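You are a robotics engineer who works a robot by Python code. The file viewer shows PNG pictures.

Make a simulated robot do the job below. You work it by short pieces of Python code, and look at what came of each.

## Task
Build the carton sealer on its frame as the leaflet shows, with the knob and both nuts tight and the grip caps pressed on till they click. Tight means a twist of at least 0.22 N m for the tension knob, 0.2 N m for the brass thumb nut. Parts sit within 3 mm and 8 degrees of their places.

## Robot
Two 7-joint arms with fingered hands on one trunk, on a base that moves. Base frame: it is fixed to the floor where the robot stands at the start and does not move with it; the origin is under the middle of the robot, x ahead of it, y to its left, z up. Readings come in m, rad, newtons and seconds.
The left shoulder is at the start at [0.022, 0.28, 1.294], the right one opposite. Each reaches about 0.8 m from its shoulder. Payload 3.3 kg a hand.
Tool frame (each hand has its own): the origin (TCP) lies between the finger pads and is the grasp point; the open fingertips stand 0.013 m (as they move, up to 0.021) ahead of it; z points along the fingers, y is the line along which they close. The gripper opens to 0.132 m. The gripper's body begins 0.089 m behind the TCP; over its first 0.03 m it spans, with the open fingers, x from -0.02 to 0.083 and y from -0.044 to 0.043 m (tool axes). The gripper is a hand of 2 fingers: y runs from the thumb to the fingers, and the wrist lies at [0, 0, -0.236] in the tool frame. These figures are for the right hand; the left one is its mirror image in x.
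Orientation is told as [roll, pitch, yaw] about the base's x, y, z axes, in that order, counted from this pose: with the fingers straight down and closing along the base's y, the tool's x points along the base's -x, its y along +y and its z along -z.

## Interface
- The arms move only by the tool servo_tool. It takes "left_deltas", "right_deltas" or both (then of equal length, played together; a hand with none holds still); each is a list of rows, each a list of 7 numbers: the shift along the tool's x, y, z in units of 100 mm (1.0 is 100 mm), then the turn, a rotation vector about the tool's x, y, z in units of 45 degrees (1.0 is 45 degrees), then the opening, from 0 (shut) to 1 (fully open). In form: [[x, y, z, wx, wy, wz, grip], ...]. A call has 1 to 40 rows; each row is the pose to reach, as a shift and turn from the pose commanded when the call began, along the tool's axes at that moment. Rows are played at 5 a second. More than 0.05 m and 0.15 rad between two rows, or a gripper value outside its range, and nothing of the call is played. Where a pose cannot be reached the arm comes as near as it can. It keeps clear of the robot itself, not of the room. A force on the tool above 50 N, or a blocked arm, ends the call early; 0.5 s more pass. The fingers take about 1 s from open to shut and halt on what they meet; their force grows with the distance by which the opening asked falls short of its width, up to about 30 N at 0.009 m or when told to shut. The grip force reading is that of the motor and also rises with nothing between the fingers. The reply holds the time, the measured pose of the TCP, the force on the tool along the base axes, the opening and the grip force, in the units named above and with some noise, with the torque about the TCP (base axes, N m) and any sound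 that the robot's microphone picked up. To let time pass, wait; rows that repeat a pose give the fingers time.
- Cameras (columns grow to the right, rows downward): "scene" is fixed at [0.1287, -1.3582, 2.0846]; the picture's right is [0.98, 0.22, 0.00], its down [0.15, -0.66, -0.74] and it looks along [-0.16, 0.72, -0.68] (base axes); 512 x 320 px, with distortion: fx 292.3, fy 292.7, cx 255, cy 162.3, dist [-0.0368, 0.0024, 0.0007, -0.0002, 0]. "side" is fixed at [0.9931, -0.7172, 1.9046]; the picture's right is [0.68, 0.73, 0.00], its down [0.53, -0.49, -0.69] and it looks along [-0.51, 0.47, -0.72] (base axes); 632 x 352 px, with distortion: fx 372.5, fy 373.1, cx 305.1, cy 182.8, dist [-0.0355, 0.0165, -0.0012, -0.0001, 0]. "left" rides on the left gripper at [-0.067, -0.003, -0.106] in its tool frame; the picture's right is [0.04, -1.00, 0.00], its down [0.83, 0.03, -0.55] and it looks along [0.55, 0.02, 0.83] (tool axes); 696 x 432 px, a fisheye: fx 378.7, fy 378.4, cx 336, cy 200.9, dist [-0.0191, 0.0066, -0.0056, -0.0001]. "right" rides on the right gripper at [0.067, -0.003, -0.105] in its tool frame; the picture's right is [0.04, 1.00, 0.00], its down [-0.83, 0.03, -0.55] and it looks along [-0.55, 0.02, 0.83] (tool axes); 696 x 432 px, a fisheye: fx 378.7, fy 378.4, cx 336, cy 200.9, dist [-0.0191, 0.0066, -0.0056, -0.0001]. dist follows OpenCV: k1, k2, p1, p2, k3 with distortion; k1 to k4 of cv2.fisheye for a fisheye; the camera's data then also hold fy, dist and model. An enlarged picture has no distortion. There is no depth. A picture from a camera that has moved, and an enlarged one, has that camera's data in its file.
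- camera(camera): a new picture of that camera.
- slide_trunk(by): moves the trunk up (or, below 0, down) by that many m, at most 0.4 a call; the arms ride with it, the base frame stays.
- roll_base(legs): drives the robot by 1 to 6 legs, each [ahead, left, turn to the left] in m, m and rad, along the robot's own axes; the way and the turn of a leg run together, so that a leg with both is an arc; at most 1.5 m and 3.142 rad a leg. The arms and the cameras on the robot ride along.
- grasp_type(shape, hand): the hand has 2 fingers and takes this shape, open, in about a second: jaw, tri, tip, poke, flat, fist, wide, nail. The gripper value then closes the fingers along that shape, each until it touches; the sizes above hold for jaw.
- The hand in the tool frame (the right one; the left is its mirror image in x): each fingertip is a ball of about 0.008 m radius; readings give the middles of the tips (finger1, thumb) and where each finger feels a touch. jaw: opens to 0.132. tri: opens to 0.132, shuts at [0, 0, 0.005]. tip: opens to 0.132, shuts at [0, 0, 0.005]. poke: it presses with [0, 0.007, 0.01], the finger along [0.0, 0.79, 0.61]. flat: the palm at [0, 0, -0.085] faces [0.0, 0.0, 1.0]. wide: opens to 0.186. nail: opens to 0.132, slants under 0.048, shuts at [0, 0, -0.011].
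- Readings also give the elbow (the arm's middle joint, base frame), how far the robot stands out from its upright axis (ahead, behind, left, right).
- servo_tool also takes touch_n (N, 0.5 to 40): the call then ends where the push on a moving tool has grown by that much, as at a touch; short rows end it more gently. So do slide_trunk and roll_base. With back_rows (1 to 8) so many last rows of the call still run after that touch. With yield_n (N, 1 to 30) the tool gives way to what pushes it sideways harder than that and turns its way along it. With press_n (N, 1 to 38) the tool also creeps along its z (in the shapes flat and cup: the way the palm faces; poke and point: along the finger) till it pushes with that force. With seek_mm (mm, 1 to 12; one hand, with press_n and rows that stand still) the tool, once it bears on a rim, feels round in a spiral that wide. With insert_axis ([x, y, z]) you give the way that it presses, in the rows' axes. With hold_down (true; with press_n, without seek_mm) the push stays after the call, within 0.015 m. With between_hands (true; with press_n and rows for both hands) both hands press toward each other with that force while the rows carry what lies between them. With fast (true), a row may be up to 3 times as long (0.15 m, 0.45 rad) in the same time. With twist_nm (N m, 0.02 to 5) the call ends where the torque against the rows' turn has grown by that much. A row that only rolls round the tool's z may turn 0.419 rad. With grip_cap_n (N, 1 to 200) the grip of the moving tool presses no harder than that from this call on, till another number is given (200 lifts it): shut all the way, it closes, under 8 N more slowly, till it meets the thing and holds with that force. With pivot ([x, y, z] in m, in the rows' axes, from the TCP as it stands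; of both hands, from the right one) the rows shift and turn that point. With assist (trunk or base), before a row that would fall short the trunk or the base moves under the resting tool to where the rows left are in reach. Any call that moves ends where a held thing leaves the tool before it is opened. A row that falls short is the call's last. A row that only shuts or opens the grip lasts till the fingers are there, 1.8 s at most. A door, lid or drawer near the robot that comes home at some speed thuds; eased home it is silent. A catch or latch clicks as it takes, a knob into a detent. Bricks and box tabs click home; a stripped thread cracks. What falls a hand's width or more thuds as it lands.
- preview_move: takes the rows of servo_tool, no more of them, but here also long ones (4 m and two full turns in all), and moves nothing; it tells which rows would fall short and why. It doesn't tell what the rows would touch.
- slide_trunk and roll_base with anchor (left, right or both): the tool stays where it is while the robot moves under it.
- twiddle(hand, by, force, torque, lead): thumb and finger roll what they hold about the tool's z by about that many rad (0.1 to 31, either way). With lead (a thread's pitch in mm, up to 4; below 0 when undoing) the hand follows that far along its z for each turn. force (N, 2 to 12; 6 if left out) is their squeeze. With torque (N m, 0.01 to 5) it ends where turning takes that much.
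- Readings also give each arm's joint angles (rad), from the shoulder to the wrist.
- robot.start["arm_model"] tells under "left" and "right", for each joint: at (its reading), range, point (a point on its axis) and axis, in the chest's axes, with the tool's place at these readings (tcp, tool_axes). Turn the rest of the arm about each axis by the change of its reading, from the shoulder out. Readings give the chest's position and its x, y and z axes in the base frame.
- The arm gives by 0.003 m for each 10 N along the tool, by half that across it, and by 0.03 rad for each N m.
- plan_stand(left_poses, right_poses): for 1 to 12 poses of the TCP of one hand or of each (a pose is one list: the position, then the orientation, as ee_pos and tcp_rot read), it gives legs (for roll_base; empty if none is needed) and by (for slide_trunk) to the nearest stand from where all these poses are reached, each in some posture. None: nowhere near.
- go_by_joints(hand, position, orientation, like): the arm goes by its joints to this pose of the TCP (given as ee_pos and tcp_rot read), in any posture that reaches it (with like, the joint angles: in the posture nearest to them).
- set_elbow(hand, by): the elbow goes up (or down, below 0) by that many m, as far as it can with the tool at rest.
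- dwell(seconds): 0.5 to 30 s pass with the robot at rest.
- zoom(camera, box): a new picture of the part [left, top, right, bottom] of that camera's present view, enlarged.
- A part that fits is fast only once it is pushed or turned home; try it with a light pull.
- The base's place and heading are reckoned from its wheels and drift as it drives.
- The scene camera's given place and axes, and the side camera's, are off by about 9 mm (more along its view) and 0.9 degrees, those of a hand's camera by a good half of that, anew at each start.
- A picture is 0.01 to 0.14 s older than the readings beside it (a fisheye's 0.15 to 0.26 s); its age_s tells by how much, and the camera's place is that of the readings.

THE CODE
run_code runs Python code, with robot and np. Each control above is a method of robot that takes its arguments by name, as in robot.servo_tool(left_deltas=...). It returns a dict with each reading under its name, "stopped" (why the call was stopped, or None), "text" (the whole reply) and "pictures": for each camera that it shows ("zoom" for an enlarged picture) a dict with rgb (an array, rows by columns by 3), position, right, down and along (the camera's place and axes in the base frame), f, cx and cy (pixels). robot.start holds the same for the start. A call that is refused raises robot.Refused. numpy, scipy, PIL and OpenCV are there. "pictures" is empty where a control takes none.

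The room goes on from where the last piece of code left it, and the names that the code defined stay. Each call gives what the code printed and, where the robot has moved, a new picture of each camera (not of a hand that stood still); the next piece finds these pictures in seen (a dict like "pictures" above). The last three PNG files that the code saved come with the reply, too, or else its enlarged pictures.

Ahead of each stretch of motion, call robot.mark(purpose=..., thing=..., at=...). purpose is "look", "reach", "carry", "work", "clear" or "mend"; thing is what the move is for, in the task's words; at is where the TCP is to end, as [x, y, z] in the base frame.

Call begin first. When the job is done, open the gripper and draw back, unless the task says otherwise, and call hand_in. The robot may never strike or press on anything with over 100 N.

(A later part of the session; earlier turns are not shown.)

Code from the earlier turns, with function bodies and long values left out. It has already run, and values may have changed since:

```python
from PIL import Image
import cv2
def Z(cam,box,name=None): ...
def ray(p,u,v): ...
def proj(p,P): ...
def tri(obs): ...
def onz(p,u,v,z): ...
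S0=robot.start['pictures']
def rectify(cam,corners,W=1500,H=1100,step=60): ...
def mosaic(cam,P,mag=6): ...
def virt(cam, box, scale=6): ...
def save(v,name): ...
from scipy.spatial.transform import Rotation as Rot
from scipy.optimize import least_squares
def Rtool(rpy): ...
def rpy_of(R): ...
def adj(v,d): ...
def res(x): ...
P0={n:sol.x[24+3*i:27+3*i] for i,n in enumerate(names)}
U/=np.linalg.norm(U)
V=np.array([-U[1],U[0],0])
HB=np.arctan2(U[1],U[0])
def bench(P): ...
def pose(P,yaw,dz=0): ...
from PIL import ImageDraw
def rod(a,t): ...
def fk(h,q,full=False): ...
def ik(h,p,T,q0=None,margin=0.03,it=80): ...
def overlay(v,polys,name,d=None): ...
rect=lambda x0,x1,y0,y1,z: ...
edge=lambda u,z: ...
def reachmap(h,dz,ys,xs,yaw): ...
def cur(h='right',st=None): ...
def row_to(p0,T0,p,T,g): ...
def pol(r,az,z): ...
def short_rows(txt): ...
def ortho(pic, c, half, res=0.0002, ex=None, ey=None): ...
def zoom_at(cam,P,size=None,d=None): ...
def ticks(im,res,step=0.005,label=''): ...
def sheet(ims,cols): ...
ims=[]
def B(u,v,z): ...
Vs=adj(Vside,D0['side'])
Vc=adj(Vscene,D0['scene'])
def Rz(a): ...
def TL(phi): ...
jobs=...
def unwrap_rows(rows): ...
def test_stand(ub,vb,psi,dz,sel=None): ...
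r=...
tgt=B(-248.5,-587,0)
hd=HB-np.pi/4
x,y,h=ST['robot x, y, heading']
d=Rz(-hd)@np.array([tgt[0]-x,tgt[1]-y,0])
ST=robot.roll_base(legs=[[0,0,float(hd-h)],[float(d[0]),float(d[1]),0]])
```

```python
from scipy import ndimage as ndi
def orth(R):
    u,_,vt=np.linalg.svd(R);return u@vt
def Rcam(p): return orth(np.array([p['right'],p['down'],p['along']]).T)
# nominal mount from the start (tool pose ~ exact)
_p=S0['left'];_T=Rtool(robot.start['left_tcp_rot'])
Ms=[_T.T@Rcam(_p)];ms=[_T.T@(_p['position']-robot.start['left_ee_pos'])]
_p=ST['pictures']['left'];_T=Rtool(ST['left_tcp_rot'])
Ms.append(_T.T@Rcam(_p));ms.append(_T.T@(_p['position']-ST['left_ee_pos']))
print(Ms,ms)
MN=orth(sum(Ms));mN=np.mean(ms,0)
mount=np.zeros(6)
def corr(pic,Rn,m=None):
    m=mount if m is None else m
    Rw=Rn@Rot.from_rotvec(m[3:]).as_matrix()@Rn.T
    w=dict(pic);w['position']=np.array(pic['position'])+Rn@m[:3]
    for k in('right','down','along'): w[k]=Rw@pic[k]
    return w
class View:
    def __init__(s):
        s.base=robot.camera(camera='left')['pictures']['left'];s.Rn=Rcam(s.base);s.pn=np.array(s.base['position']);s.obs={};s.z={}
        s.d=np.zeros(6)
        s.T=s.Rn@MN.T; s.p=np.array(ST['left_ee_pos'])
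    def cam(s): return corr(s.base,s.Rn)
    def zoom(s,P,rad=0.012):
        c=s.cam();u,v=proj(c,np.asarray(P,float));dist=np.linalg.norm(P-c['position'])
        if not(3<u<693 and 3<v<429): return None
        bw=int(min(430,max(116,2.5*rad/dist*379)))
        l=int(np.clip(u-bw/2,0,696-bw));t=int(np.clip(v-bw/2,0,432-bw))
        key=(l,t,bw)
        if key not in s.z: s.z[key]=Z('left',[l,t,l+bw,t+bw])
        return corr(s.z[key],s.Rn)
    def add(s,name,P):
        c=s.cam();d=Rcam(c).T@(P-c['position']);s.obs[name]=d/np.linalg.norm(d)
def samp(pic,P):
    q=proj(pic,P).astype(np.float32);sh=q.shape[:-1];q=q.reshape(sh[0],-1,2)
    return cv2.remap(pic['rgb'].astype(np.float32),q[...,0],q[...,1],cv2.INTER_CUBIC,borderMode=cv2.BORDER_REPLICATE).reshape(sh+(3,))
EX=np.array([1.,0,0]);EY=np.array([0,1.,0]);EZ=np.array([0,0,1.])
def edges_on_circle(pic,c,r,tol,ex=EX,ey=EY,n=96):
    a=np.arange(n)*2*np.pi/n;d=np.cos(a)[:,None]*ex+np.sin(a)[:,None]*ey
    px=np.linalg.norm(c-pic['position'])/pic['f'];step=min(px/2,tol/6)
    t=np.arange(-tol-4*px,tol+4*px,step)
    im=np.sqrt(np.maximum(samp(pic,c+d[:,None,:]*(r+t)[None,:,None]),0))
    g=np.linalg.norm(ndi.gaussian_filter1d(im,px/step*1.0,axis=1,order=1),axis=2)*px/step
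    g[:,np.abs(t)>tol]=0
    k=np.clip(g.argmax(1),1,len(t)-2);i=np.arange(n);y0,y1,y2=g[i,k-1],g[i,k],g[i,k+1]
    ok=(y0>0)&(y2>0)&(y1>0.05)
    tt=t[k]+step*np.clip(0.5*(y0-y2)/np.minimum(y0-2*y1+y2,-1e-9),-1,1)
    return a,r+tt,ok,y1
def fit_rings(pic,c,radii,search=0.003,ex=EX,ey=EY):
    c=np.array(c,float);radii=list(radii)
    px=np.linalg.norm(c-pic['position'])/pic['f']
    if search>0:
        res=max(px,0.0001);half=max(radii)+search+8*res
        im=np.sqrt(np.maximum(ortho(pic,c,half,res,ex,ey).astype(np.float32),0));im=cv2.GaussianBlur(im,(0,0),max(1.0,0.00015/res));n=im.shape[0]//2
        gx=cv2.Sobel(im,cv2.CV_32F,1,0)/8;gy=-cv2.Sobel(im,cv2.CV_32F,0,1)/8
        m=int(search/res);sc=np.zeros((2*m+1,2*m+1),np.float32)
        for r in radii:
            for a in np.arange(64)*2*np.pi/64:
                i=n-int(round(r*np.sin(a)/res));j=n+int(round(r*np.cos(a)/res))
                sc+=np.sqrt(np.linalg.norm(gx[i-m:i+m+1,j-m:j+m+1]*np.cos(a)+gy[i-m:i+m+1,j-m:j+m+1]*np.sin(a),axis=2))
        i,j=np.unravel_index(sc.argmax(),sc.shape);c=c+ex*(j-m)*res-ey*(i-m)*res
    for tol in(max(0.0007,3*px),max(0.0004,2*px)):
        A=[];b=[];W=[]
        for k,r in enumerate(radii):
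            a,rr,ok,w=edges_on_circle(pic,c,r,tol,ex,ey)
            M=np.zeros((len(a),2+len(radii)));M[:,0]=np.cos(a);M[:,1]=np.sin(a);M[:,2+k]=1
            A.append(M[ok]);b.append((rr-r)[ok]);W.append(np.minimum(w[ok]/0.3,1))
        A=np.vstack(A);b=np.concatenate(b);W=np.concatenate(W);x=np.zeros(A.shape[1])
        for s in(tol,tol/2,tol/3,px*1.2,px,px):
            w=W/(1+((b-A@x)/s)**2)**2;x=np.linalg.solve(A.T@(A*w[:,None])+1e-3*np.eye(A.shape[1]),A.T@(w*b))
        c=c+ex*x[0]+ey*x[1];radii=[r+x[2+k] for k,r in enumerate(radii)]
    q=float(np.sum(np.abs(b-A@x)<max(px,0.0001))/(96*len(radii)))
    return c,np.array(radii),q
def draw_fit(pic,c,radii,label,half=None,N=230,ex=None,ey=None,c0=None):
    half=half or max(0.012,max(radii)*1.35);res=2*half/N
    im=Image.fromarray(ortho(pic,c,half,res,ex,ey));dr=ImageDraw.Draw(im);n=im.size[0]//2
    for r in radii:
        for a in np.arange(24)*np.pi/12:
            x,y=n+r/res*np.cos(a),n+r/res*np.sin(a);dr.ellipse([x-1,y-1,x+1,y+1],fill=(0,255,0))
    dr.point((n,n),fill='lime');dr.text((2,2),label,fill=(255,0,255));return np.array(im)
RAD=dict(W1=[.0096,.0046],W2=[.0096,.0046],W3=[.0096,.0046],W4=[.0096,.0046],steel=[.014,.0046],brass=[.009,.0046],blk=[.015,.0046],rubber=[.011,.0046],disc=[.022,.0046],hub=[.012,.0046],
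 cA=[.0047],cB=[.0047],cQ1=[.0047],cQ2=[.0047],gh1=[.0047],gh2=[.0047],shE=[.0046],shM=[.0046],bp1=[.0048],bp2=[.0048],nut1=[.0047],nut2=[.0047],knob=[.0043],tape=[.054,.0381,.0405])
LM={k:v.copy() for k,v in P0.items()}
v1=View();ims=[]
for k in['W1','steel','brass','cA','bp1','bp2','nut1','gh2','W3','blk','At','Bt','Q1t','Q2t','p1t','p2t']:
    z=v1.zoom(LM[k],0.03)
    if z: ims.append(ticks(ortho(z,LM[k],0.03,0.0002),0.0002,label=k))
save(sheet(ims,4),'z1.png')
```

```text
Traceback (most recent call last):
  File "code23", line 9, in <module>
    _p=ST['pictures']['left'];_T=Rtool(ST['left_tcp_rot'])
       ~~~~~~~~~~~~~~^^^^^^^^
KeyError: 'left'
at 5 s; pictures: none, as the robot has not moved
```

```python
_p=robot.camera(camera='left')['pictures']['left'];_T=Rtool(ST['left_tcp_rot'])
Ms.append(_T.T@Rcam(_p));ms.append(_T.T@(_p['position']-ST['left_ee_pos']))
print(Ms,ms)
MN=orth(sum(Ms));mN=np.mean(ms,0)
mount=np.zeros(6)
def corr(pic,Rn,m=None):
    m=mount if m is None else m
    Rw=Rn@Rot.from_rotvec(m[3:]).as_matrix()@Rn.T
    w=dict(pic);w['position']=np.array(pic['position'])+Rn@m[:3]
    for k in('right','down','along'): w[k]=Rw@pic[k]
    return w
class View:
    def __init__(s):
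        s.base=robot.camera(camera='left')['pictures']['left'];s.Rn=Rcam(s.base);s.pn=np.array(s.base['position']);s.obs={};s.z={}
        s.d=np.zeros(6)
        s.T=s.Rn@MN.T; s.p=np.array(ST['left_ee_pos'])
    def cam(s): return corr(s.base,s.Rn)
    def zoom(s,P,rad=0.012):
        c=s.cam();u,v=proj(c,np.asarray(P,float));dist=np.linalg.norm(P-c['position'])
        if not(3<u<693 and 3<v<429): return None
        bw=int(min(430,max(116,2.5*rad/dist*379)))
        l=int(np.clip(u-bw/2,0,696-bw));t=int(np.clip(v-bw/2,0,432-bw))
        key=(l,t,bw)
        if key not in s.z: s.z[key]=Z('left',[l,t,l+bw,t+bw])
        return corr(s.z[key],s.Rn)
    def add(s,name,P):
        c=s.cam();d=Rcam(c).T@(P-c['position']);s.obs[name]=d/np.linalg.norm(d)
def samp(pic,P):
    q=proj(pic,P).astype(np.float32);sh=q.shape[:-1];q=q.reshape(sh[0],-1,2)
    return cv2.remap(pic['rgb'].astype(np.float32),q[...,0],q[...,1],cv2.INTER_CUBIC,borderMode=cv2.BORDER_REPLICATE).reshape(sh+(3,))
EX=np.array([1.,0,0]);EY=np.array([0,1.,0]);EZ=np.array([0,0,1.])
def edges_on_circle(pic,c,r,tol,ex=EX,ey=EY,n=96):
    a=np.arange(n)*2*np.pi/n;d=np.cos(a)[:,None]*ex+np.sin(a)[:,None]*ey
    px=np.linalg.norm(c-pic['position'])/pic['f'];step=min(px/2,tol/6)
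    t=np.arange(-tol-4*px,tol+4*px,step)
    im=np.sqrt(np.maximum(samp(pic,c+d[:,None,:]*(r+t)[None,:,None]),0))
    g=np.linalg.norm(ndi.gaussian_filter1d(im,px/step*1.0,axis=1,order=1),axis=2)*px/step
    g[:,np.abs(t)>tol]=0
    k=np.clip(g.argmax(1),1,len(t)-2);i=np.arange(n);y0,y1,y2=g[i,k-1],g[i,k],g[i,k+1]
    ok=(y0>0)&(y2>0)&(y1>0.05)
    tt=t[k]+step*np.clip(0.5*(y0-y2)/np.minimum(y0-2*y1+y2,-1e-9),-1,1)
    return a,r+tt,ok,y1
def fit_rings(pic,c,radii,search=0.003,ex=EX,ey=EY):
    c=np.array(c,float);radii=list(radii)
    px=np.linalg.norm(c-pic['position'])/pic['f']
    if search>0:
        res=max(px,0.0001);half=max(radii)+search+8*res
        im=np.sqrt(np.maximum(ortho(pic,c,half,res,ex,ey).astype(np.float32),0));im=cv2.GaussianBlur(im,(0,0),max(1.0,0.00015/res));n=im.shape[0]//2
        gx=cv2.Sobel(im,cv2.CV_32F,1,0)/8;gy=-cv2.Sobel(im,cv2.CV_32F,0,1)/8
        m=int(search/res);sc=np.zeros((2*m+1,2*m+1),np.float32)
        for r in radii:
            for a in np.arange(64)*2*np.pi/64:
                i=n-int(round(r*np.sin(a)/res));j=n+int(round(r*np.cos(a)/res))
                sc+=np.sqrt(np.linalg.norm(gx[i-m:i+m+1,j-m:j+m+1]*np.cos(a)+gy[i-m:i+m+1,j-m:j+m+1]*np.sin(a),axis=2))
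        i,j=np.unravel_index(sc.argmax(),sc.shape);c=c+ex*(j-m)*res-ey*(i-m)*res
    for tol in(max(0.0007,3*px),max(0.0004,2*px)):
        A=[];b=[];W=[]
        for k,r in enumerate(radii):
            a,rr,ok,w=edges_on_circle(pic,c,r,tol,ex,ey)
            M=np.zeros((len(a),2+len(radii)));M[:,0]=np.cos(a);M[:,1]=np.sin(a);M[:,2+k]=1
            A.append(M[ok]);b.append((rr-r)[ok]);W.append(np.minimum(w[ok]/0.3,1))
        A=np.vstack(A);b=np.concatenate(b);W=np.concatenate(W);x=np.zeros(A.shape[1])
        for s in(tol,tol/2,tol/3,px*1.2,px,px):
            w=W/(1+((b-A@x)/s)**2)**2;x=np.linalg.solve(A.T@(A*w[:,None])+1e-3*np.eye(A.shape[1]),A.T@(w*b))
        c=c+ex*x[0]+ey*x[1];radii=[r+x[2+k] for k,r in enumerate(radii)]
    q=float(np.sum(np.abs(b-A@x)<max(px,0.0001))/(96*len(radii)))
    return c,np.array(radii),q
def draw_fit(pic,c,radii,label,half=None,N=230,ex=None,ey=None,c0=None):
    half=half or max(0.012,max(radii)*1.35);res=2*half/N
    im=Image.fromarray(ortho(pic,c,half,res,ex,ey));dr=ImageDraw.Draw(im);n=im.size[0]//2
    for r in radii:
        for a in np.arange(24)*np.pi/12:
            x,y=n+r/res*np.cos(a),n+r/res*np.sin(a);dr.ellipse([x-1,y-1,x+1,y+1],fill=(0,255,0))
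    dr.point((n,n),fill='lime');dr.text((2,2),label,fill=(255,0,255));return np.array(im)
RAD=dict(W1=[.0096,.0046],W2=[.0096,.0046],W3=[.0096,.0046],W4=[.0096,.0046],steel=[.014,.0046],brass=[.009,.0046],blk=[.015,.0046],rubber=[.011,.0046],disc=[.022,.0046],hub=[.012,.0046],
 cA=[.0047],cB=[.0047],cQ1=[.0047],cQ2=[.0047],gh1=[.0047],gh2=[.0047],shE=[.0046],shM=[.0046],bp1=[.0048],bp2=[.0048],nut1=[.0047],nut2=[.0047],knob=[.0043],tape=[.054,.0381,.0405])
LM={k:v.copy() for k,v in P0.items()}
v1=View();ims=[]
for k in['W1','steel','brass','cA','bp1','bp2','nut1','gh2','W3','blk','At','Bt','Q1t','Q2t','p1t','p2t']:
    z=v1.zoom(LM[k],0.03)
    if z: ims.append(ticks(ortho(z,LM[k],0.03,0.0002),0.0002,label=k))
save(sheet(ims,4),'z1.png')
```

```text
[array([[ 0.0428,  0.8314,  0.554 ],
       [-0.9991,  0.0358,  0.0235],
       [-0.0003, -0.5545,  0.8322]]), array([[ 0.0405,  0.8321,  0.5531],
       [-0.9992,  0.0343,  0.0216],
       [-0.001 , -0.5535,  0.8328]])] [array([-0.066 , -0.0031, -0.1044]), array([-0.068 , -0.0025, -0.1055])]
at 5 s; pictures: z1.png
```

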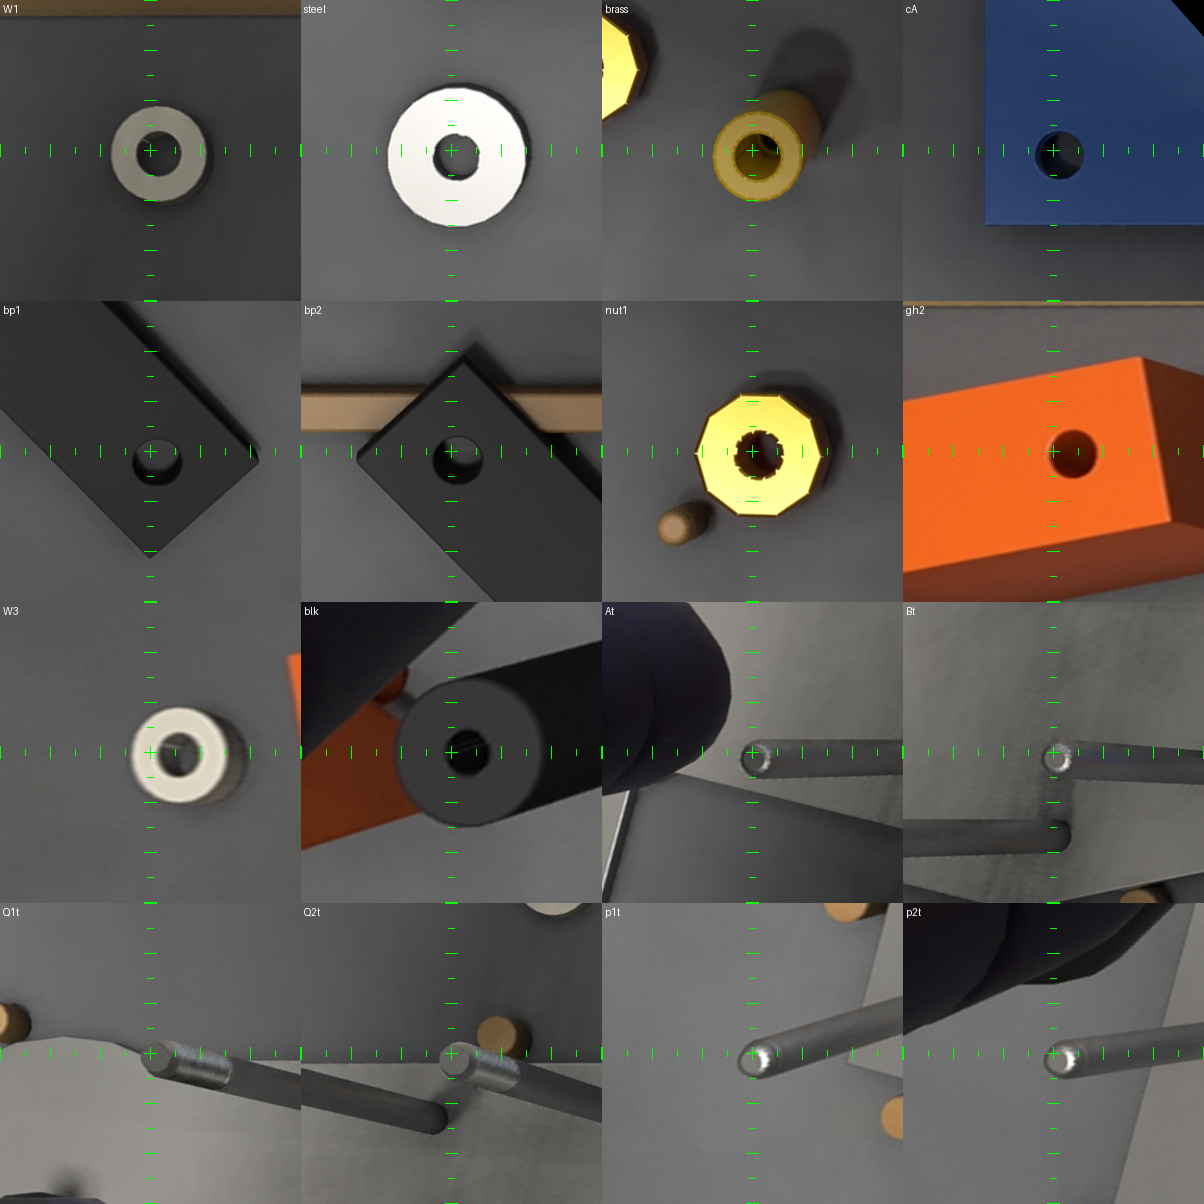

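```python
pg_side=[(482,413),(559,426),(516,471),(760,513),(806,576),(587,661),(752,714),(615,737)]
pg_scene=[(326,375),(372,360),(381,401),(516,355),(573,379),(532,491),(631,471),(588,524)]
for i,(a,b) in enumerate(zip(pg_side,pg_scene)):
    X,e=tri([(Vs,*a),(Vc,*b)]);print(i,np.round(bench(X)*1000,1),e);P0['g%d'%i]=X;LM['g%d'%i]=X.copy();RAD['g%d'%i]=[.004]
for k in('At','Bt','p1t','p2t'): RAD[k]=[.0028]
for k in('Q1t','Q2t','St'): RAD[k]=[.003]
VIEWS=[]
def measure(v,keys,search=0.003,minq=0.45,show='z1.png',cols=6):
    ims=[];out={}
    for k in keys:
        z=v.zoom(LM[k],max(RAD[k])+search+0.002)
        if z is None: continue
        try: c,r,q=fit_rings(z,LM[k],RAD[k],search)
        except Exception as e: continue
        good=q>minq and np.all(np.abs(r-RAD[k])<0.0004)
        if good: v.add(k,c)
        out[k]=(c,r,q)
        dd=(c-LM[k])*1000
        ims.append(draw_fit(z,c,r,'%s %s q%.2f\nd %.1f %.1f r %s'%(k,'OK' if good else 'NO',q,dd@U,dd@V,np.round(r*1000,2))))
    if show and ims: save(sheet(ims,cols),show)
    return out
o=measure(v1,list(RAD),0.005)
```

```text
0 [  58.7 -353.     7.3] [0.0002, 0.0002]
1 [ 106.7 -341.1    8.2] [0.0002, 0.0002]
2 [  94.  -388.8    7.2] [0.0001, 0.0001]
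3 [ 244.9 -349.1    6.6] [0.0001, 0.0001]
4 [ 285.  -385.     6.6] [0.0, 0.0]
5 [ 180.  -508.     7.1] [0.0003, 0.0003]
6 [ 281.3 -501.3    7.9] [0.0002, 0.0002]
7 [ 211.5 -551.7    6.9] [0.0001, 0.0001]
at 5 s; pictures: z1.png
```

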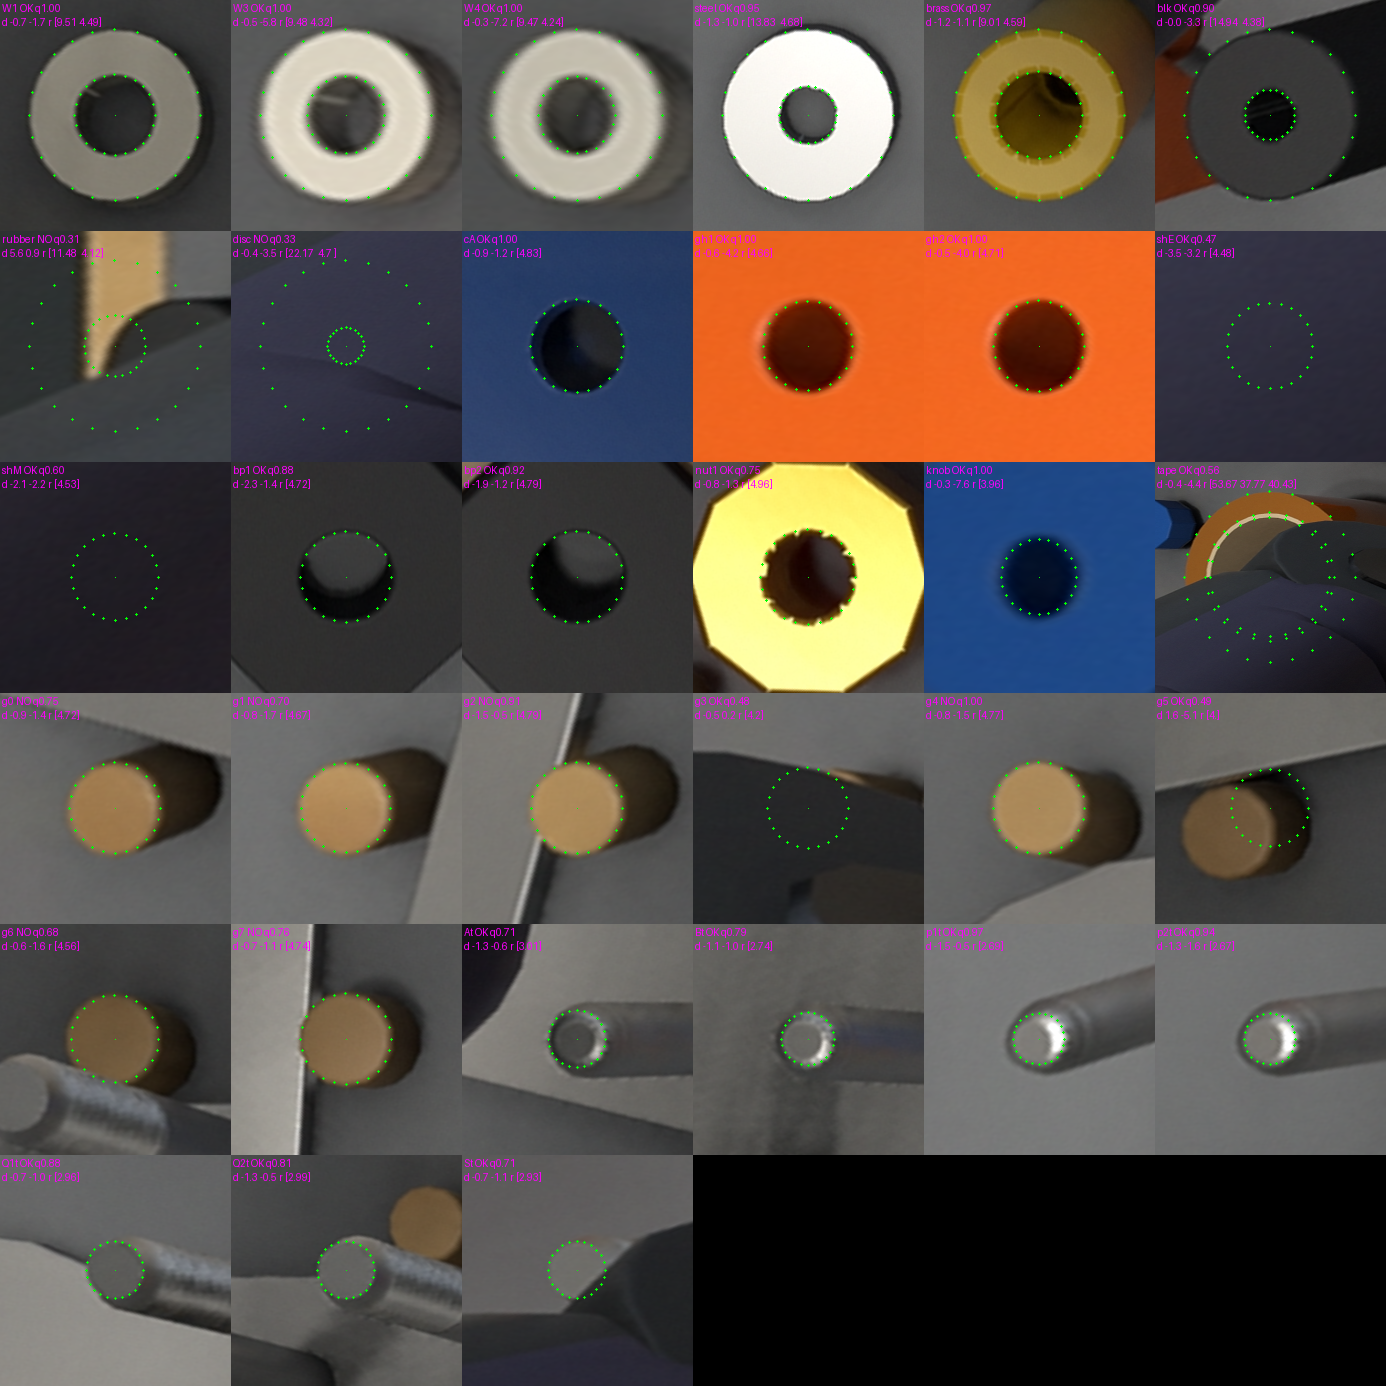

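```python
for i in range(8): RAD['g%d'%i]=[.00475]
for k in('W1','W2','W3','W4'): RAD[k]=[.0095,.0045]
RAD['nut1']=RAD['nut2']=[.0049];RAD['knob']=[.0041];RAD['cA']=RAD['cB']=RAD['cQ1']=RAD['cQ2']=[.0048];RAD['steel']=[.0139,.0046]
for k in('At','Bt','p1t','p2t'): RAD.pop(k)
v1.obs={};o=measure(v1,['W1','W3','W4','steel','brass','blk','cA','gh1','gh2','bp1','bp2','nut1','knob','g0','g1','g2','g4','g5','g6','g7','Q1t','Q2t'],0.006,show=None)
print({k:round(x[2],2) for k,x in o.items()},list(v1.obs));VIEWS.append(v1)
GRIP=1.0
def L(): return cur('left')
def phi_now():
    T=L()[1];return np.degrees(np.arctan2(T[1,0],T[0,0])-HB)
def brief(r=None):
    r=r or ST
    print('t',r['t'],'stop:',r['stopped'],'| bench',np.round(bench(r['left_ee_pos'])*1000,1),'rot',r['left_tcp_rot'],'F',r['left_contact_force'],'M',r['left_torque'],'w',r['left_grip_width'],'gf',r['left_grip_force'])
    known=set(robot.start)
    for ln in r['text'].split('\n'):
        if ln.split(':')[0] not in known and not ln.startswith('at '): print('   >',ln)
def servo(rows,quiet=False,**kw):
    global ST,GRIP
    ST=robot.servo_tool(left_deltas=rows,**kw);GRIP=rows[-1][6]
    if not quiet: brief()
    return ST
def path_rows(wps,grip=None,vmax=0.04,wmax=0.135,gfrac=(0,1),smooth=0.03,Tfun=None,base=None):
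    # wps: list of (position, phi); phi is unwrapped against the present heading by the caller (PHI)
    p0,T0=base or L();Tf=Tfun or TL
    ph0=PHI+((phi_now()-PHI+180)%360-180)
    K=np.array([list(p0)+[ph0]]+[list(p)+[f] for p,f in wps],float)
    seg=np.maximum(np.linalg.norm(np.diff(K[:,:3],axis=0),axis=1)/vmax,np.abs(np.radians(np.diff(K[:,3])))/wmax)+1e-6
    s=np.concatenate([[0],np.cumsum(seg)]);ss=np.linspace(0,s[-1],400)
    D=np.stack([np.interp(ss,s,K[:,i]) for i in range(4)],1)
    if len(wps)>1 and smooth>0:
        k=max(1,int(smooth/vmax/s[-1]*400/2));k=min(k,100)
        E=np.vstack([2*D[0]-D[k:0:-1],D,2*D[-1]-D[-2:-k-2:-1]]);D=np.stack([np.convolve(E[:,i],np.ones(2*k+1)/(2*k+1),'valid') for i in range(4)],1)
    n=int(np.ceil(s[-1]))+2
    w=np.ones(n);w[0]=0.45;w[-1]=0.35
    if n>3: w[-2]=0.8
    f=np.cumsum(w)/w.sum()
    E0=TL(ph0).T@T0;g0=GRIP;g1=GRIP if grip is None else grip
    rows=[]
    for a in f:
        d=D[int(round(a*399))]
        Tt=Rot.from_rotvec(Rot.from_matrix(Tf(d[3])@TL(d[3]).T).as_rotvec()*a).as_matrix()@TL(d[3])@Rot.from_rotvec(Rot.from_matrix(E0).as_rotvec()*(1-a)).as_matrix()
        rows.append(row_to(p0,T0,d[:3],Tt,float(g0+(g1-g0)*np.clip((a-gfrac[0])/(gfrac[1]-gfrac[0]),0,1))))
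    return unwrap_rows(rows)
def go(wps,grip=None,check=True,hold=0,kw={},**k):
    global PHI
    rows=path_rows(wps,grip,**k);rows+=[rows[-1]]*hold
    if check:
        t=robot.preview_move(left_deltas=rows)['text'].split('\n')[0]
        if 'every row' not in t: print('NOT MOVED',len(rows),t);raise RuntimeError('out of reach')
    servo(rows,**kw);PHI=wps[-1][1]
def mark(purpose,thing,at): robot.mark(purpose=purpose,thing=thing,at=[round(float(a),4) for a in at])
PHI=-225.
print(phi_now())
mark('reach','white washer',LM['W2'])
ST=robot.grasp_type(shape='nail',hand='left');print(ST['text'])
```

```text
{'W1': 1.0, 'W3': 1.0, 'W4': 1.0, 'steel': 0.95, 'brass': 0.97, 'blk': 0.9, 'cA': 1.0, 'gh1': 1.0, 'gh2': 1.0, 'bp1': 0.88, 'bp2': 0.92, 'nut1': 0.74, 'knob': 1.0, 'g0': 1.0, 'g1': 1.0, 'g2': 0.97, 'g4': 1.0, 'g5': 0.97, 'g6': 0.85, 'g7': 0.93, 'Q1t': 0.64, 'Q2t': 0.81} ['W1', 'W3', 'W4', 'steel', 'brass', 'blk', 'cA', 'gh1', 'gh2', 'bp1', 'bp2', 'nut1', 'knob', 'g0', 'g1', 'g2', 'g4', 'g5', 'g6', 'g7', 'Q1t', 'Q2t']
134.1818028572616
t: 5.6
left_ee_pos: [0.7056, -0.1611, 1.13]
left_tcp_rot: [-0.001, 0.001, -0.433]
left_contact_force: [-0.6, 0.0, -0.4]
left_torque: [0.04, 0.03, 0.0]
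left_grip_width: 0.132
left_grip_force: 0.1
left_shape: nail
left_fingertips: [[-0.0002, 0.0744, 0.0056], [0.0006, -0.0752, 0.0038]]
left_joint angles: [2.176, 0.571, -1.78, 2.028, -1.461, 0.499, -1.709]
left_elbow: [0.6965, 0.0516, 1.4348]
right_ee_pos: [0.6072, -0.4966, 1.147]
right_tcp_rot: [-0.003, 0.003, -0.435]
right_contact_force: [-0.2, 0.2, 0.2]
right_torque: [-0.02, 0.0, 0.02]
right_grip_width: 0.1319
right_grip_force: 0.0
right_shape: jaw
right_fingertips: [[0.0001, 0.0742, 0.0042], [0.0008, -0.0746, 0.0049]]
right_joint angles: [2.239, 0.119, -1.944, 1.553, -1.304, 0.658, 1.398]
right_elbow: [0.4138, -0.5966, 1.4667]
trunk travel left (down, up): [-0.575, 0.186]
robot x, y, heading: [0.3034, -0.2267, -0.432]
stands out: [0.437, 0.3, 0.478, 0.351]
chest position: [0.3073, -0.228, 1.2929]
chest axes: [[0.9073, -0.4204, -0.0111], [0.4204, 0.9073, -0.0007], [0.0104, -0.004, 0.9999]]
at 6 s; pictures: scene, side
```

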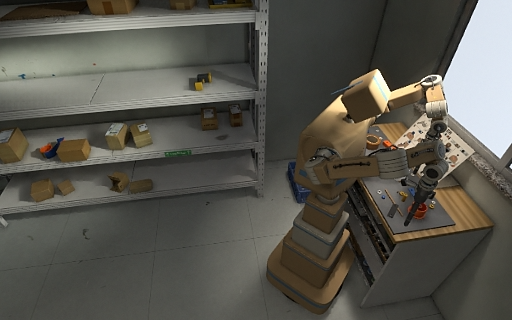

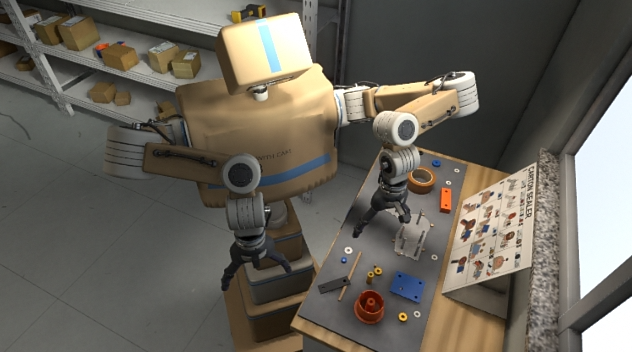

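```python
go([(LM['W2']+[0,0,0.05],-100)],grip=0.029/0.132,hold=1)
print(ST['left_fingertips'],ST['left_joint angles'])
v2=View()
o=measure(v2,['W2','nut2','cA','cB','cQ1','cQ2','hub','brass','nut1','bp1','bp2'],0.008)
```

```text
t 10.5 stop: None | bench [ 318.7 -730.9   55. ] rot [0.007, -0.003, 1.762] F [-0.4, -0.2, 0.2] M [0.01, 0.0, 0.0] w 0.028 gf 0.0
   > left joints allow a turn about the tool's z of: [2.967, -3.491]
[[-0.0001, 0.0217, -0.0104], [-0.0005, -0.0231, -0.0107]] [1.597, 0.387, -2.086, 1.004, -1.141, 0.279, -0.274]
at 11 s; pictures: scene, left, side, z1.png
```

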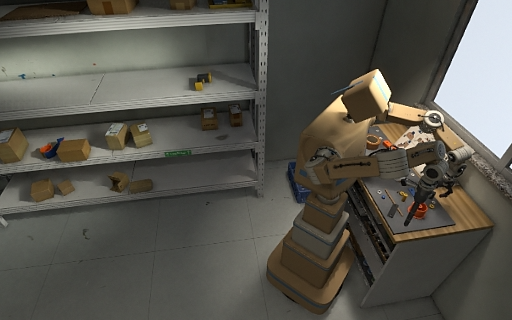

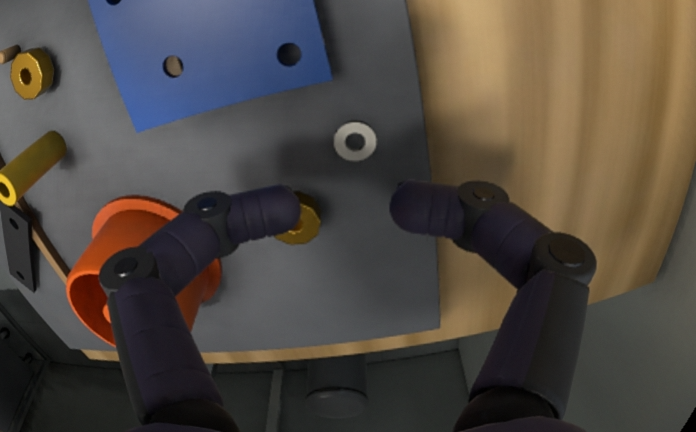

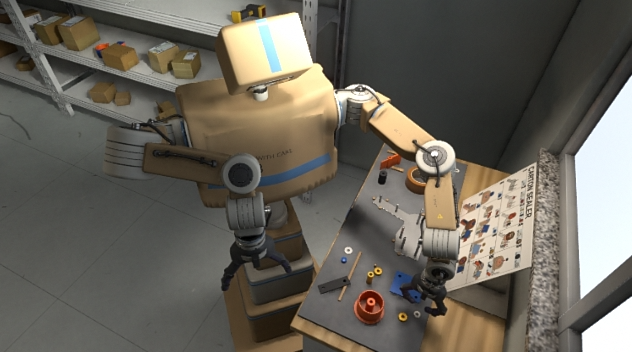

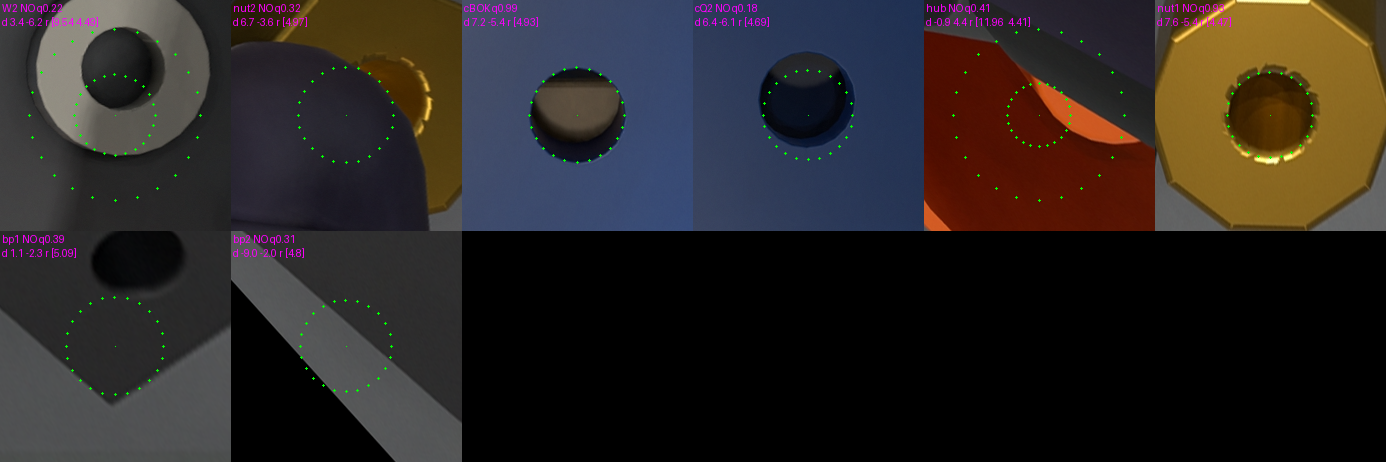

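```python
v2.obs={};v2.z={}
off=U*0.007-V*0.0055
keep={k:LM[k].copy() for k in LM}
for k in LM: LM[k]=LM[k]+off
o=measure(v2,['W2','cA','cB','cQ2','brass','nut1','bp1'],0.005)
LM=keep
save(Z('left',[230,110,470,300]),'z2.png')
save(virt('side',[390,240,480,340],10),'z3.png')
```

```text
at 11 s; pictures: z1.png, z2.png, z3.png
```

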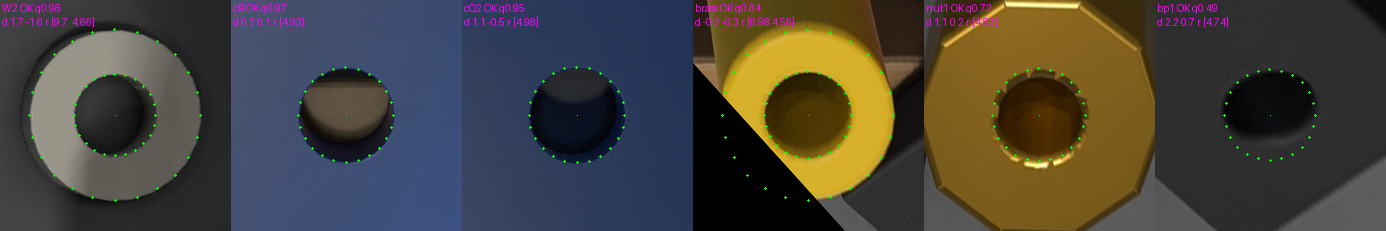

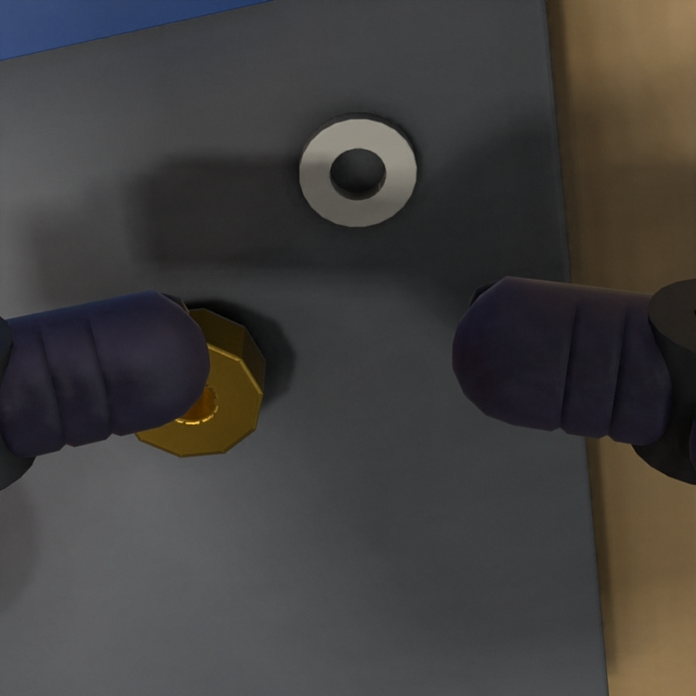

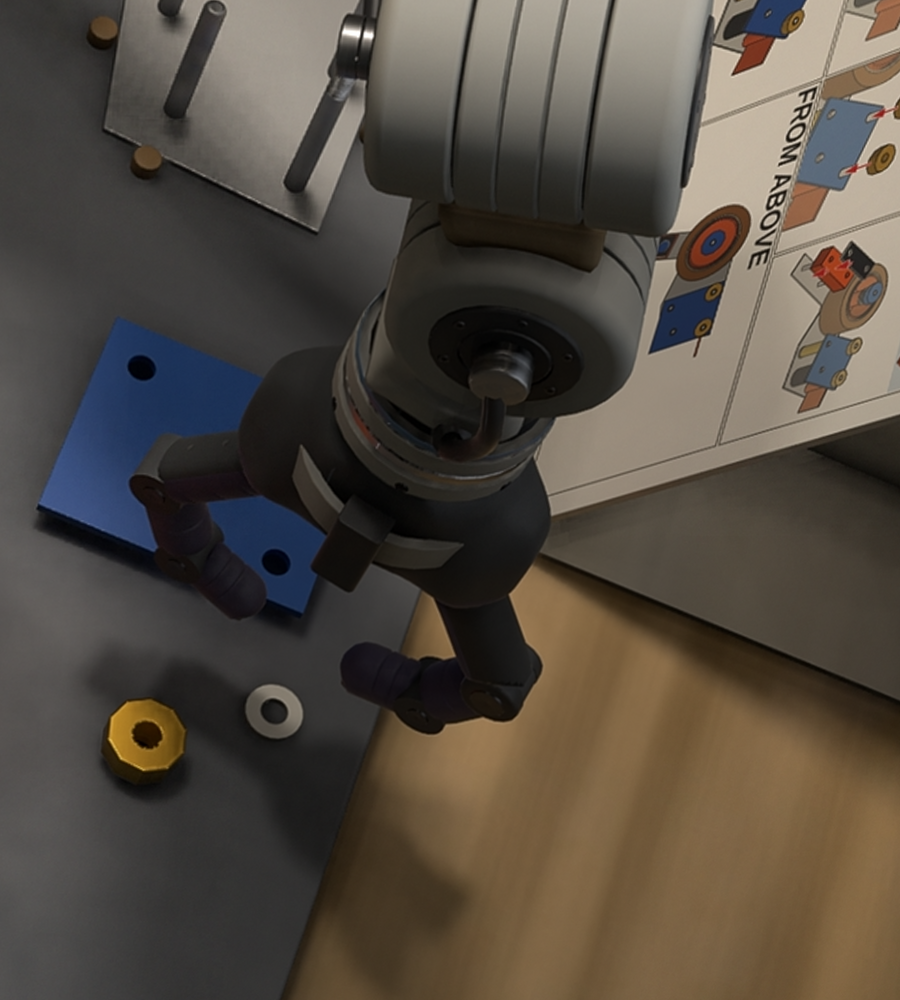

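```python
v2.obs.pop('bp1',None);VIEWS.append(v2)
def toolcam(v,pic):
    # nominal picture expressed in the tool frame
    Rw=MN@v.Rn.T;w=dict(pic);w['position']=mN.copy()
    for k in('right','down','along'): w[k]=Rw@pic[k]
    return w
mN=np.array([-0.067,-0.003,-0.1055])
def tip_rays(v,half,z=-0.0105,show=None):
    out=[];ims=[]
    pic=toolcam(v,Z('left',[230,110,470,300]))
    pc=corr(pic,MN)
    for s in(1,-1):
        c=np.array([0,s*half,z])
        for it,tol in enumerate((0.006,0.002,0.0008,0.0005)):
            d=c-pc['position'];d/=np.linalg.norm(d);ey=np.array([0,-s,0.]);ey-=d*(d@ey);ey/=np.linalg.norm(ey);ex=np.cross(ey,d)
            if it==0: r=0.008
            a,rr,ok,w=edges_on_circle(pc,c,r,tol,ey,ex,n=180)
            ok&=np.cos(a)>0.15
            P=np.stack([rr*np.cos(a),rr*np.sin(a)],1)[ok]
            f=least_squares(lambda x:np.append(np.linalg.norm(P-x[:2],axis=1)-x[2],0.5*(x[2]-0.008)),[0,0,r],loss='cauchy',f_scale=0.0001,x_scale=0.001)
            c=c+ey*f.x[0]+ex*f.x[1];r=f.x[2]
        d=Rcam(corr(toolcam(v,v.base),MN)).T@(c-pc['position']);out.append(d/np.linalg.norm(d))
        ims.append(draw_fit(pc,c,[r],'r %.2f'%(r*1000),half=0.014,N=400,ex=ey,ey=ex))
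    if show: save(sheet(ims,2),show)
    return out
TIPS=tip_rays(v2,0.0224,show='z1.png');print(TIPS)
from scipy.sparse import lil_matrix
SIM=np.zeros(5)
CEN=B(175,-440,0)
def simt(s,P): return CEN+(1+s[4])*(np.asarray(P)-CEN)@Rz(s[3]).T+s[:3]
PRI={}   # extra priors on landmarks
def bundle(verbose=True):
    global mount,SIM
    ks=sorted({k for v in VIEWS for k in v.obs});ix={k:i for i,k in enumerate(ks)};nv=len(VIEWS);o1=11;o2=11+3*len(ks)
    VI=[(v,np.array([ix[k] for k in v.obs]),np.array(list(v.obs.values()))) for v in VIEWS]
    pk=[k for k in ks if k in P0];pi=np.array([ix[k] for k in pk]);PP=np.array([P0[k] for k in pk])
    def res(x):
        m=x[:6];P=x[o1:o2].reshape(-1,3);Rm=Rot.from_rotvec(m[3:]).as_matrix();r=[]
        for j,(v,I,D) in enumerate(VI):
            d=x[o2+6*j:o2+6*j+6];Rn=Rot.from_rotvec(d[3:]).as_matrix()@v.Rn
            C=(P[I]-(v.pn+d[:3]+Rn@m[:3]))@(Rn@Rm);n=np.linalg.norm(C,axis=1,keepdims=True)
            e=(C/n-D)/np.hypot(0.0004,0.00007/n);e=e/np.sqrt(1+np.sum(e*e,1,keepdims=True)/9)**0.5
            r+=[e.ravel(),d[:3]/0.0006,d[3:]/0.0015]
        r.append(((P[pi]-simt(x[6:11],PP))/[0.0005,0.0005,0.0008]).ravel())
        r+=[m[:3]/0.004,m[3:]/0.007,x[6:11]/[0.01,0.01,0.004,0.01,0.005]]
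        o=mN+MN@m[:3]
        for t,d in zip(([0,0.0218,-0.0105],[0,-0.0228,-0.0105]),TIPS):
            c=(MN@Rm).T@(np.array(t)-o);r.append((c/np.linalg.norm(c)-d)/0.005)
        return np.concatenate(r)
    x0=np.concatenate([mount,SIM]+[LM[k] for k in ks]+[v.d for v in VIEWS])
    s=least_squares(res,x0,x_scale=0.001,method='lm',max_nfev=20000)
    mount=s.x[:6].copy();SIM=s.x[6:11].copy()
    for k in P0: LM[k]=simt(SIM,P0[k])
    for k in ks: LM[k]=s.x[o1+3*ix[k]:o1+3*ix[k]+3].copy()
    for j,v in enumerate(VIEWS): v.d=s.x[o2+6*j:o2+6*j+6].copy()
    if verbose:
        cov=np.linalg.inv(s.jac.T@s.jac);sd=np.sqrt(np.diag(cov))
        print('rms',np.sqrt(np.mean(s.fun**2)).round(2),'mount',mount*1000,'+-',(sd[:6]*1000).round(1),'sim',SIM*1000,'last view d',VIEWS[-1].d*1000)
bundle()
for v in VIEWS: print(v.d*1000)
pc=corr(toolcam(v2,v2.base),MN)
for px in[(483,195),(208,205),(567,255),(125,265)]:
    o,d=ray(pc,*px);print(px,(o+d*(-0.01-o[0])/d[0])*1000)
for d in TIPS:
    d=Rcam(pc)@d;o=pc['position'];print((o+d*(0-o[0])/d[0])*1000)
print(bench(LM['W2'])*1000,bench(ST['left_ee_pos'])*1000)
```

```text
[array([-0.1564,  0.0246,  0.9874]), array([0.2108, 0.016 , 0.9774])]
rms 0.62 mount [-2.7619 -0.0326 -6.6223 -2.1105 -5.9818 -1.9101] +- [0.5 0.5 1.1 2.1 3.3 4.2] sim [ 5.8617  1.4075  7.1834 -3.7742 -0.6733] last view d [-0.5902  0.1746 -0.4064  0.1696  0.3951 -0.3749]
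[ 0.5692 -0.1797  0.2448  0.1029 -0.3351 -0.0057]
[-0.5902  0.1746 -0.4064  0.1696  0.3951 -0.3749]
(483, 195) [-10.     -41.907  -19.3518]
(208, 205) [-10.      41.7969 -19.8308]
(567, 255) [-10.     -57.1705 -48.6649]
(125, 265) [-10.      58.7819 -47.2745]
[ 0.     22.967  -9.3481]
[  0.     -23.2187 -10.1136]
[ 323.4444 -732.3152   11.7866] [ 318.705  -730.9103   54.9979]
at 11 s; pictures: z1.png
```

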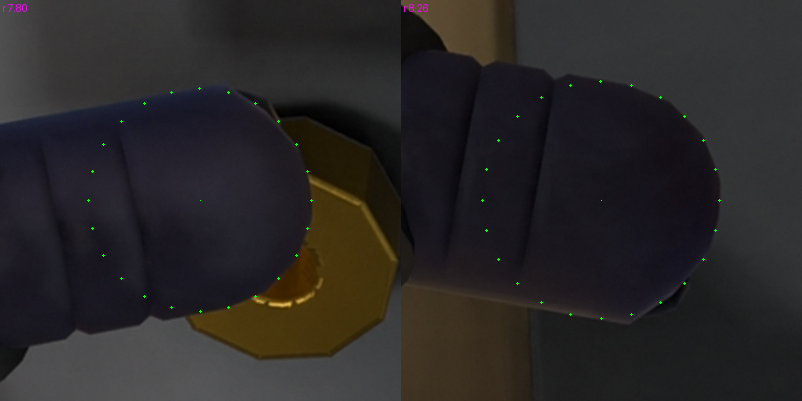

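```python
def pose_of(v):
    Rn=Rot.from_rotvec(v.d[3:]).as_matrix()@v.Rn;T=Rn@MN.T
    return v.pn+v.d[:3]-T@mN,T
def _cam(s):
    Rd=Rot.from_rotvec(s.d[3:]).as_matrix();return _corr(s,s.base)
def _corr(s,pic):
    Rd=Rot.from_rotvec(s.d[3:]).as_matrix();w=dict(pic);w['position']=np.array(pic['position'])+s.d[:3]
    for k in('right','down','along'): w[k]=Rd@pic[k]
    return corr(w,Rd@s.Rn)
def _zoom(s,P,rad=0.012):
    c=s.cam();u,v=proj(c,np.asarray(P,float));dist=np.linalg.norm(P-c['position'])
    if not(3<u<693 and 3<v<429): return None
    bw=int(min(430,max(116,2.5*rad/dist*379)))
    l=int(np.clip(u-bw/2,0,696-bw));t=int(np.clip(v-bw/2,0,432-bw));key=(l,t,bw)
    if key not in s.z: s.z[key]=Z('left',[l,t,l+bw,t+bw])
    return _corr(s,s.z[key])
View.cam=_cam;View.zoom=_zoom
print(pose_of(v2)[0],v2.p)
ZM=LM['W2'][2]-0.0033
MID=np.array([0,-0.0005,0])
tg=LM['W2'].copy();tg[2]=ZM+0.005;tg=tg-TL(-100)@MID
go([(tg,-100)],base=pose_of(v2),vmax=0.02,hold=1)
v3=View();o=measure(v3,['W2','cA','cB','cQ1','cQ2','nut2'],0.003)
VIEWS.append(v3);bundle()
p,T=pose_of(v3);print('washer in tool',T.T@(LM['W2']-p)*1000,p,v3.p)
save(Z('left',[230,110,470,300]),'z2.png')
```

```text
[ 0.8753 -0.1496  0.9064] [ 0.8753 -0.1499  0.9064]
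t 12.0 stop: None | bench [ 322.1 -731.6   14. ] rot [0.0, -0.004, 1.76] F [0.8, 0.3, 0.7] M [0.0, 0.0, 0.03] w 0.028 gf 0.1
   > left joints allow a turn about the tool's z of: [2.967, -4.014]
rms 0.6 mount [-2.6009 -0.0026 -6.54   -1.9539 -6.5513 -1.4952] +- [0.5 0.5 1.1 2.1 3.3 4.1] sim [ 5.6969  1.5827  6.6876 -4.39    0.3679] last view d [0.3131 0.1864 0.5589 0.0239 0.0344 0.2323]
washer in tool [ 0.127  -0.5841  2.8036] [ 0.8794 -0.1497  0.8654] [ 0.8787 -0.1493  0.8654]
at 12 s; pictures: scene, left, side, z1.png, z2.png
```

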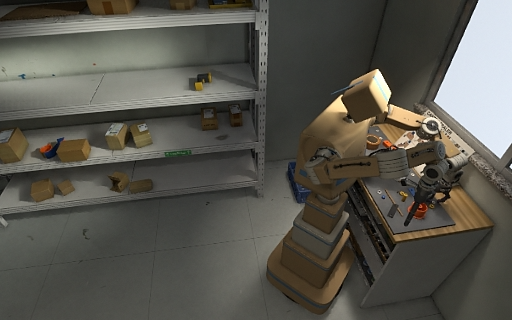

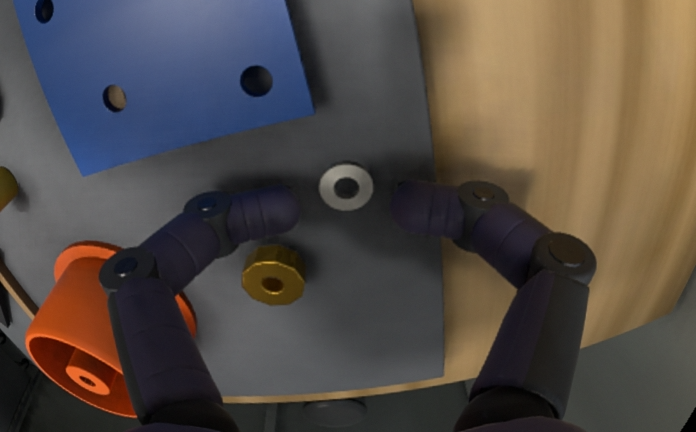

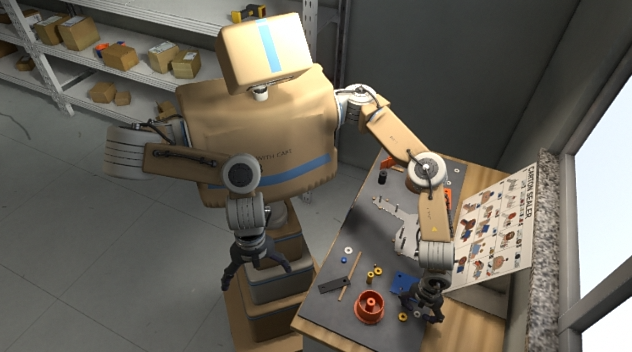

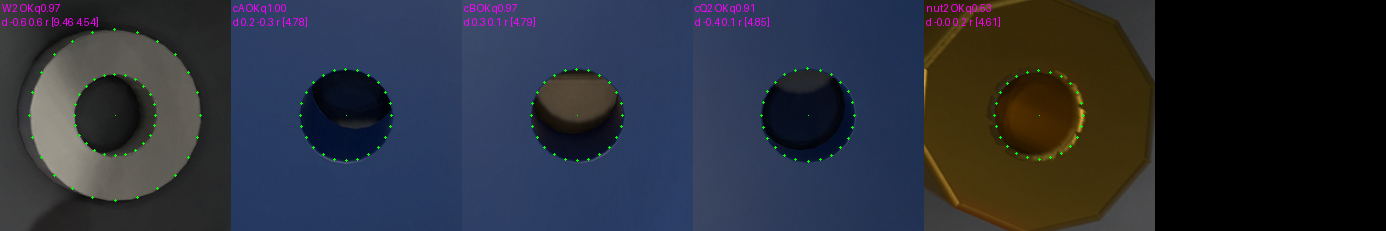

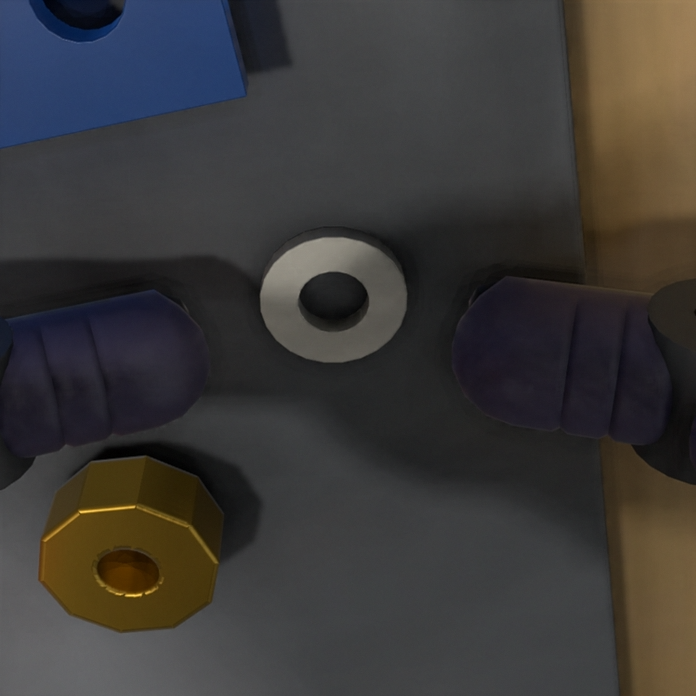

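```python
def still(n=1,g=None): return [[0,0,0,0,0,0,GRIP if g is None else g]]*n
servo(still(4),press_n=3)
servo(still(2,0.0),press_n=3,grip_cap_n=5)
print(ST['left_fingertips'])
save(Z('left',[280,140,410,270]),'z1.png')
```

```text
t 13.1 stop: None | bench [ 321.8 -732.7   10.4] rot [0.0, -0.004, 1.76] F [0.8, -0.6, 0.4] M [-0.01, 0.0, 0.01] w 0.028 gf 0.1
   > left_mean force: [0.03, -0.24, 0.0]
   > right_mean force: [0.08, -0.03, -0.02]
   > left joints allow a turn about the tool's z of: [2.967, -4.014]
t 15.3 stop: None | bench [ 323.2 -731.9    8.6] rot [-0.004, -0.001, 1.761] F [-0.5, 0.0, 2.4] M [0.02, -0.03, 0.0] w 0.0112 gf 5.0
   > left_mean force: [0.0, -0.15, 2.31]
   > left_touch: [[-0.0007, 0.0079, -0.0039], [0.0001, -0.0103, -0.0034]]
   > right_mean force: [0.06, 0.21, -0.15]
   > left joints allow a turn about the tool's z of: [2.967, -4.014]
[[-0.0005, 0.0122, -0.0112], [-0.0005, -0.0147, -0.0117]]
at 15 s; pictures: scene, left, side, z1.png
```

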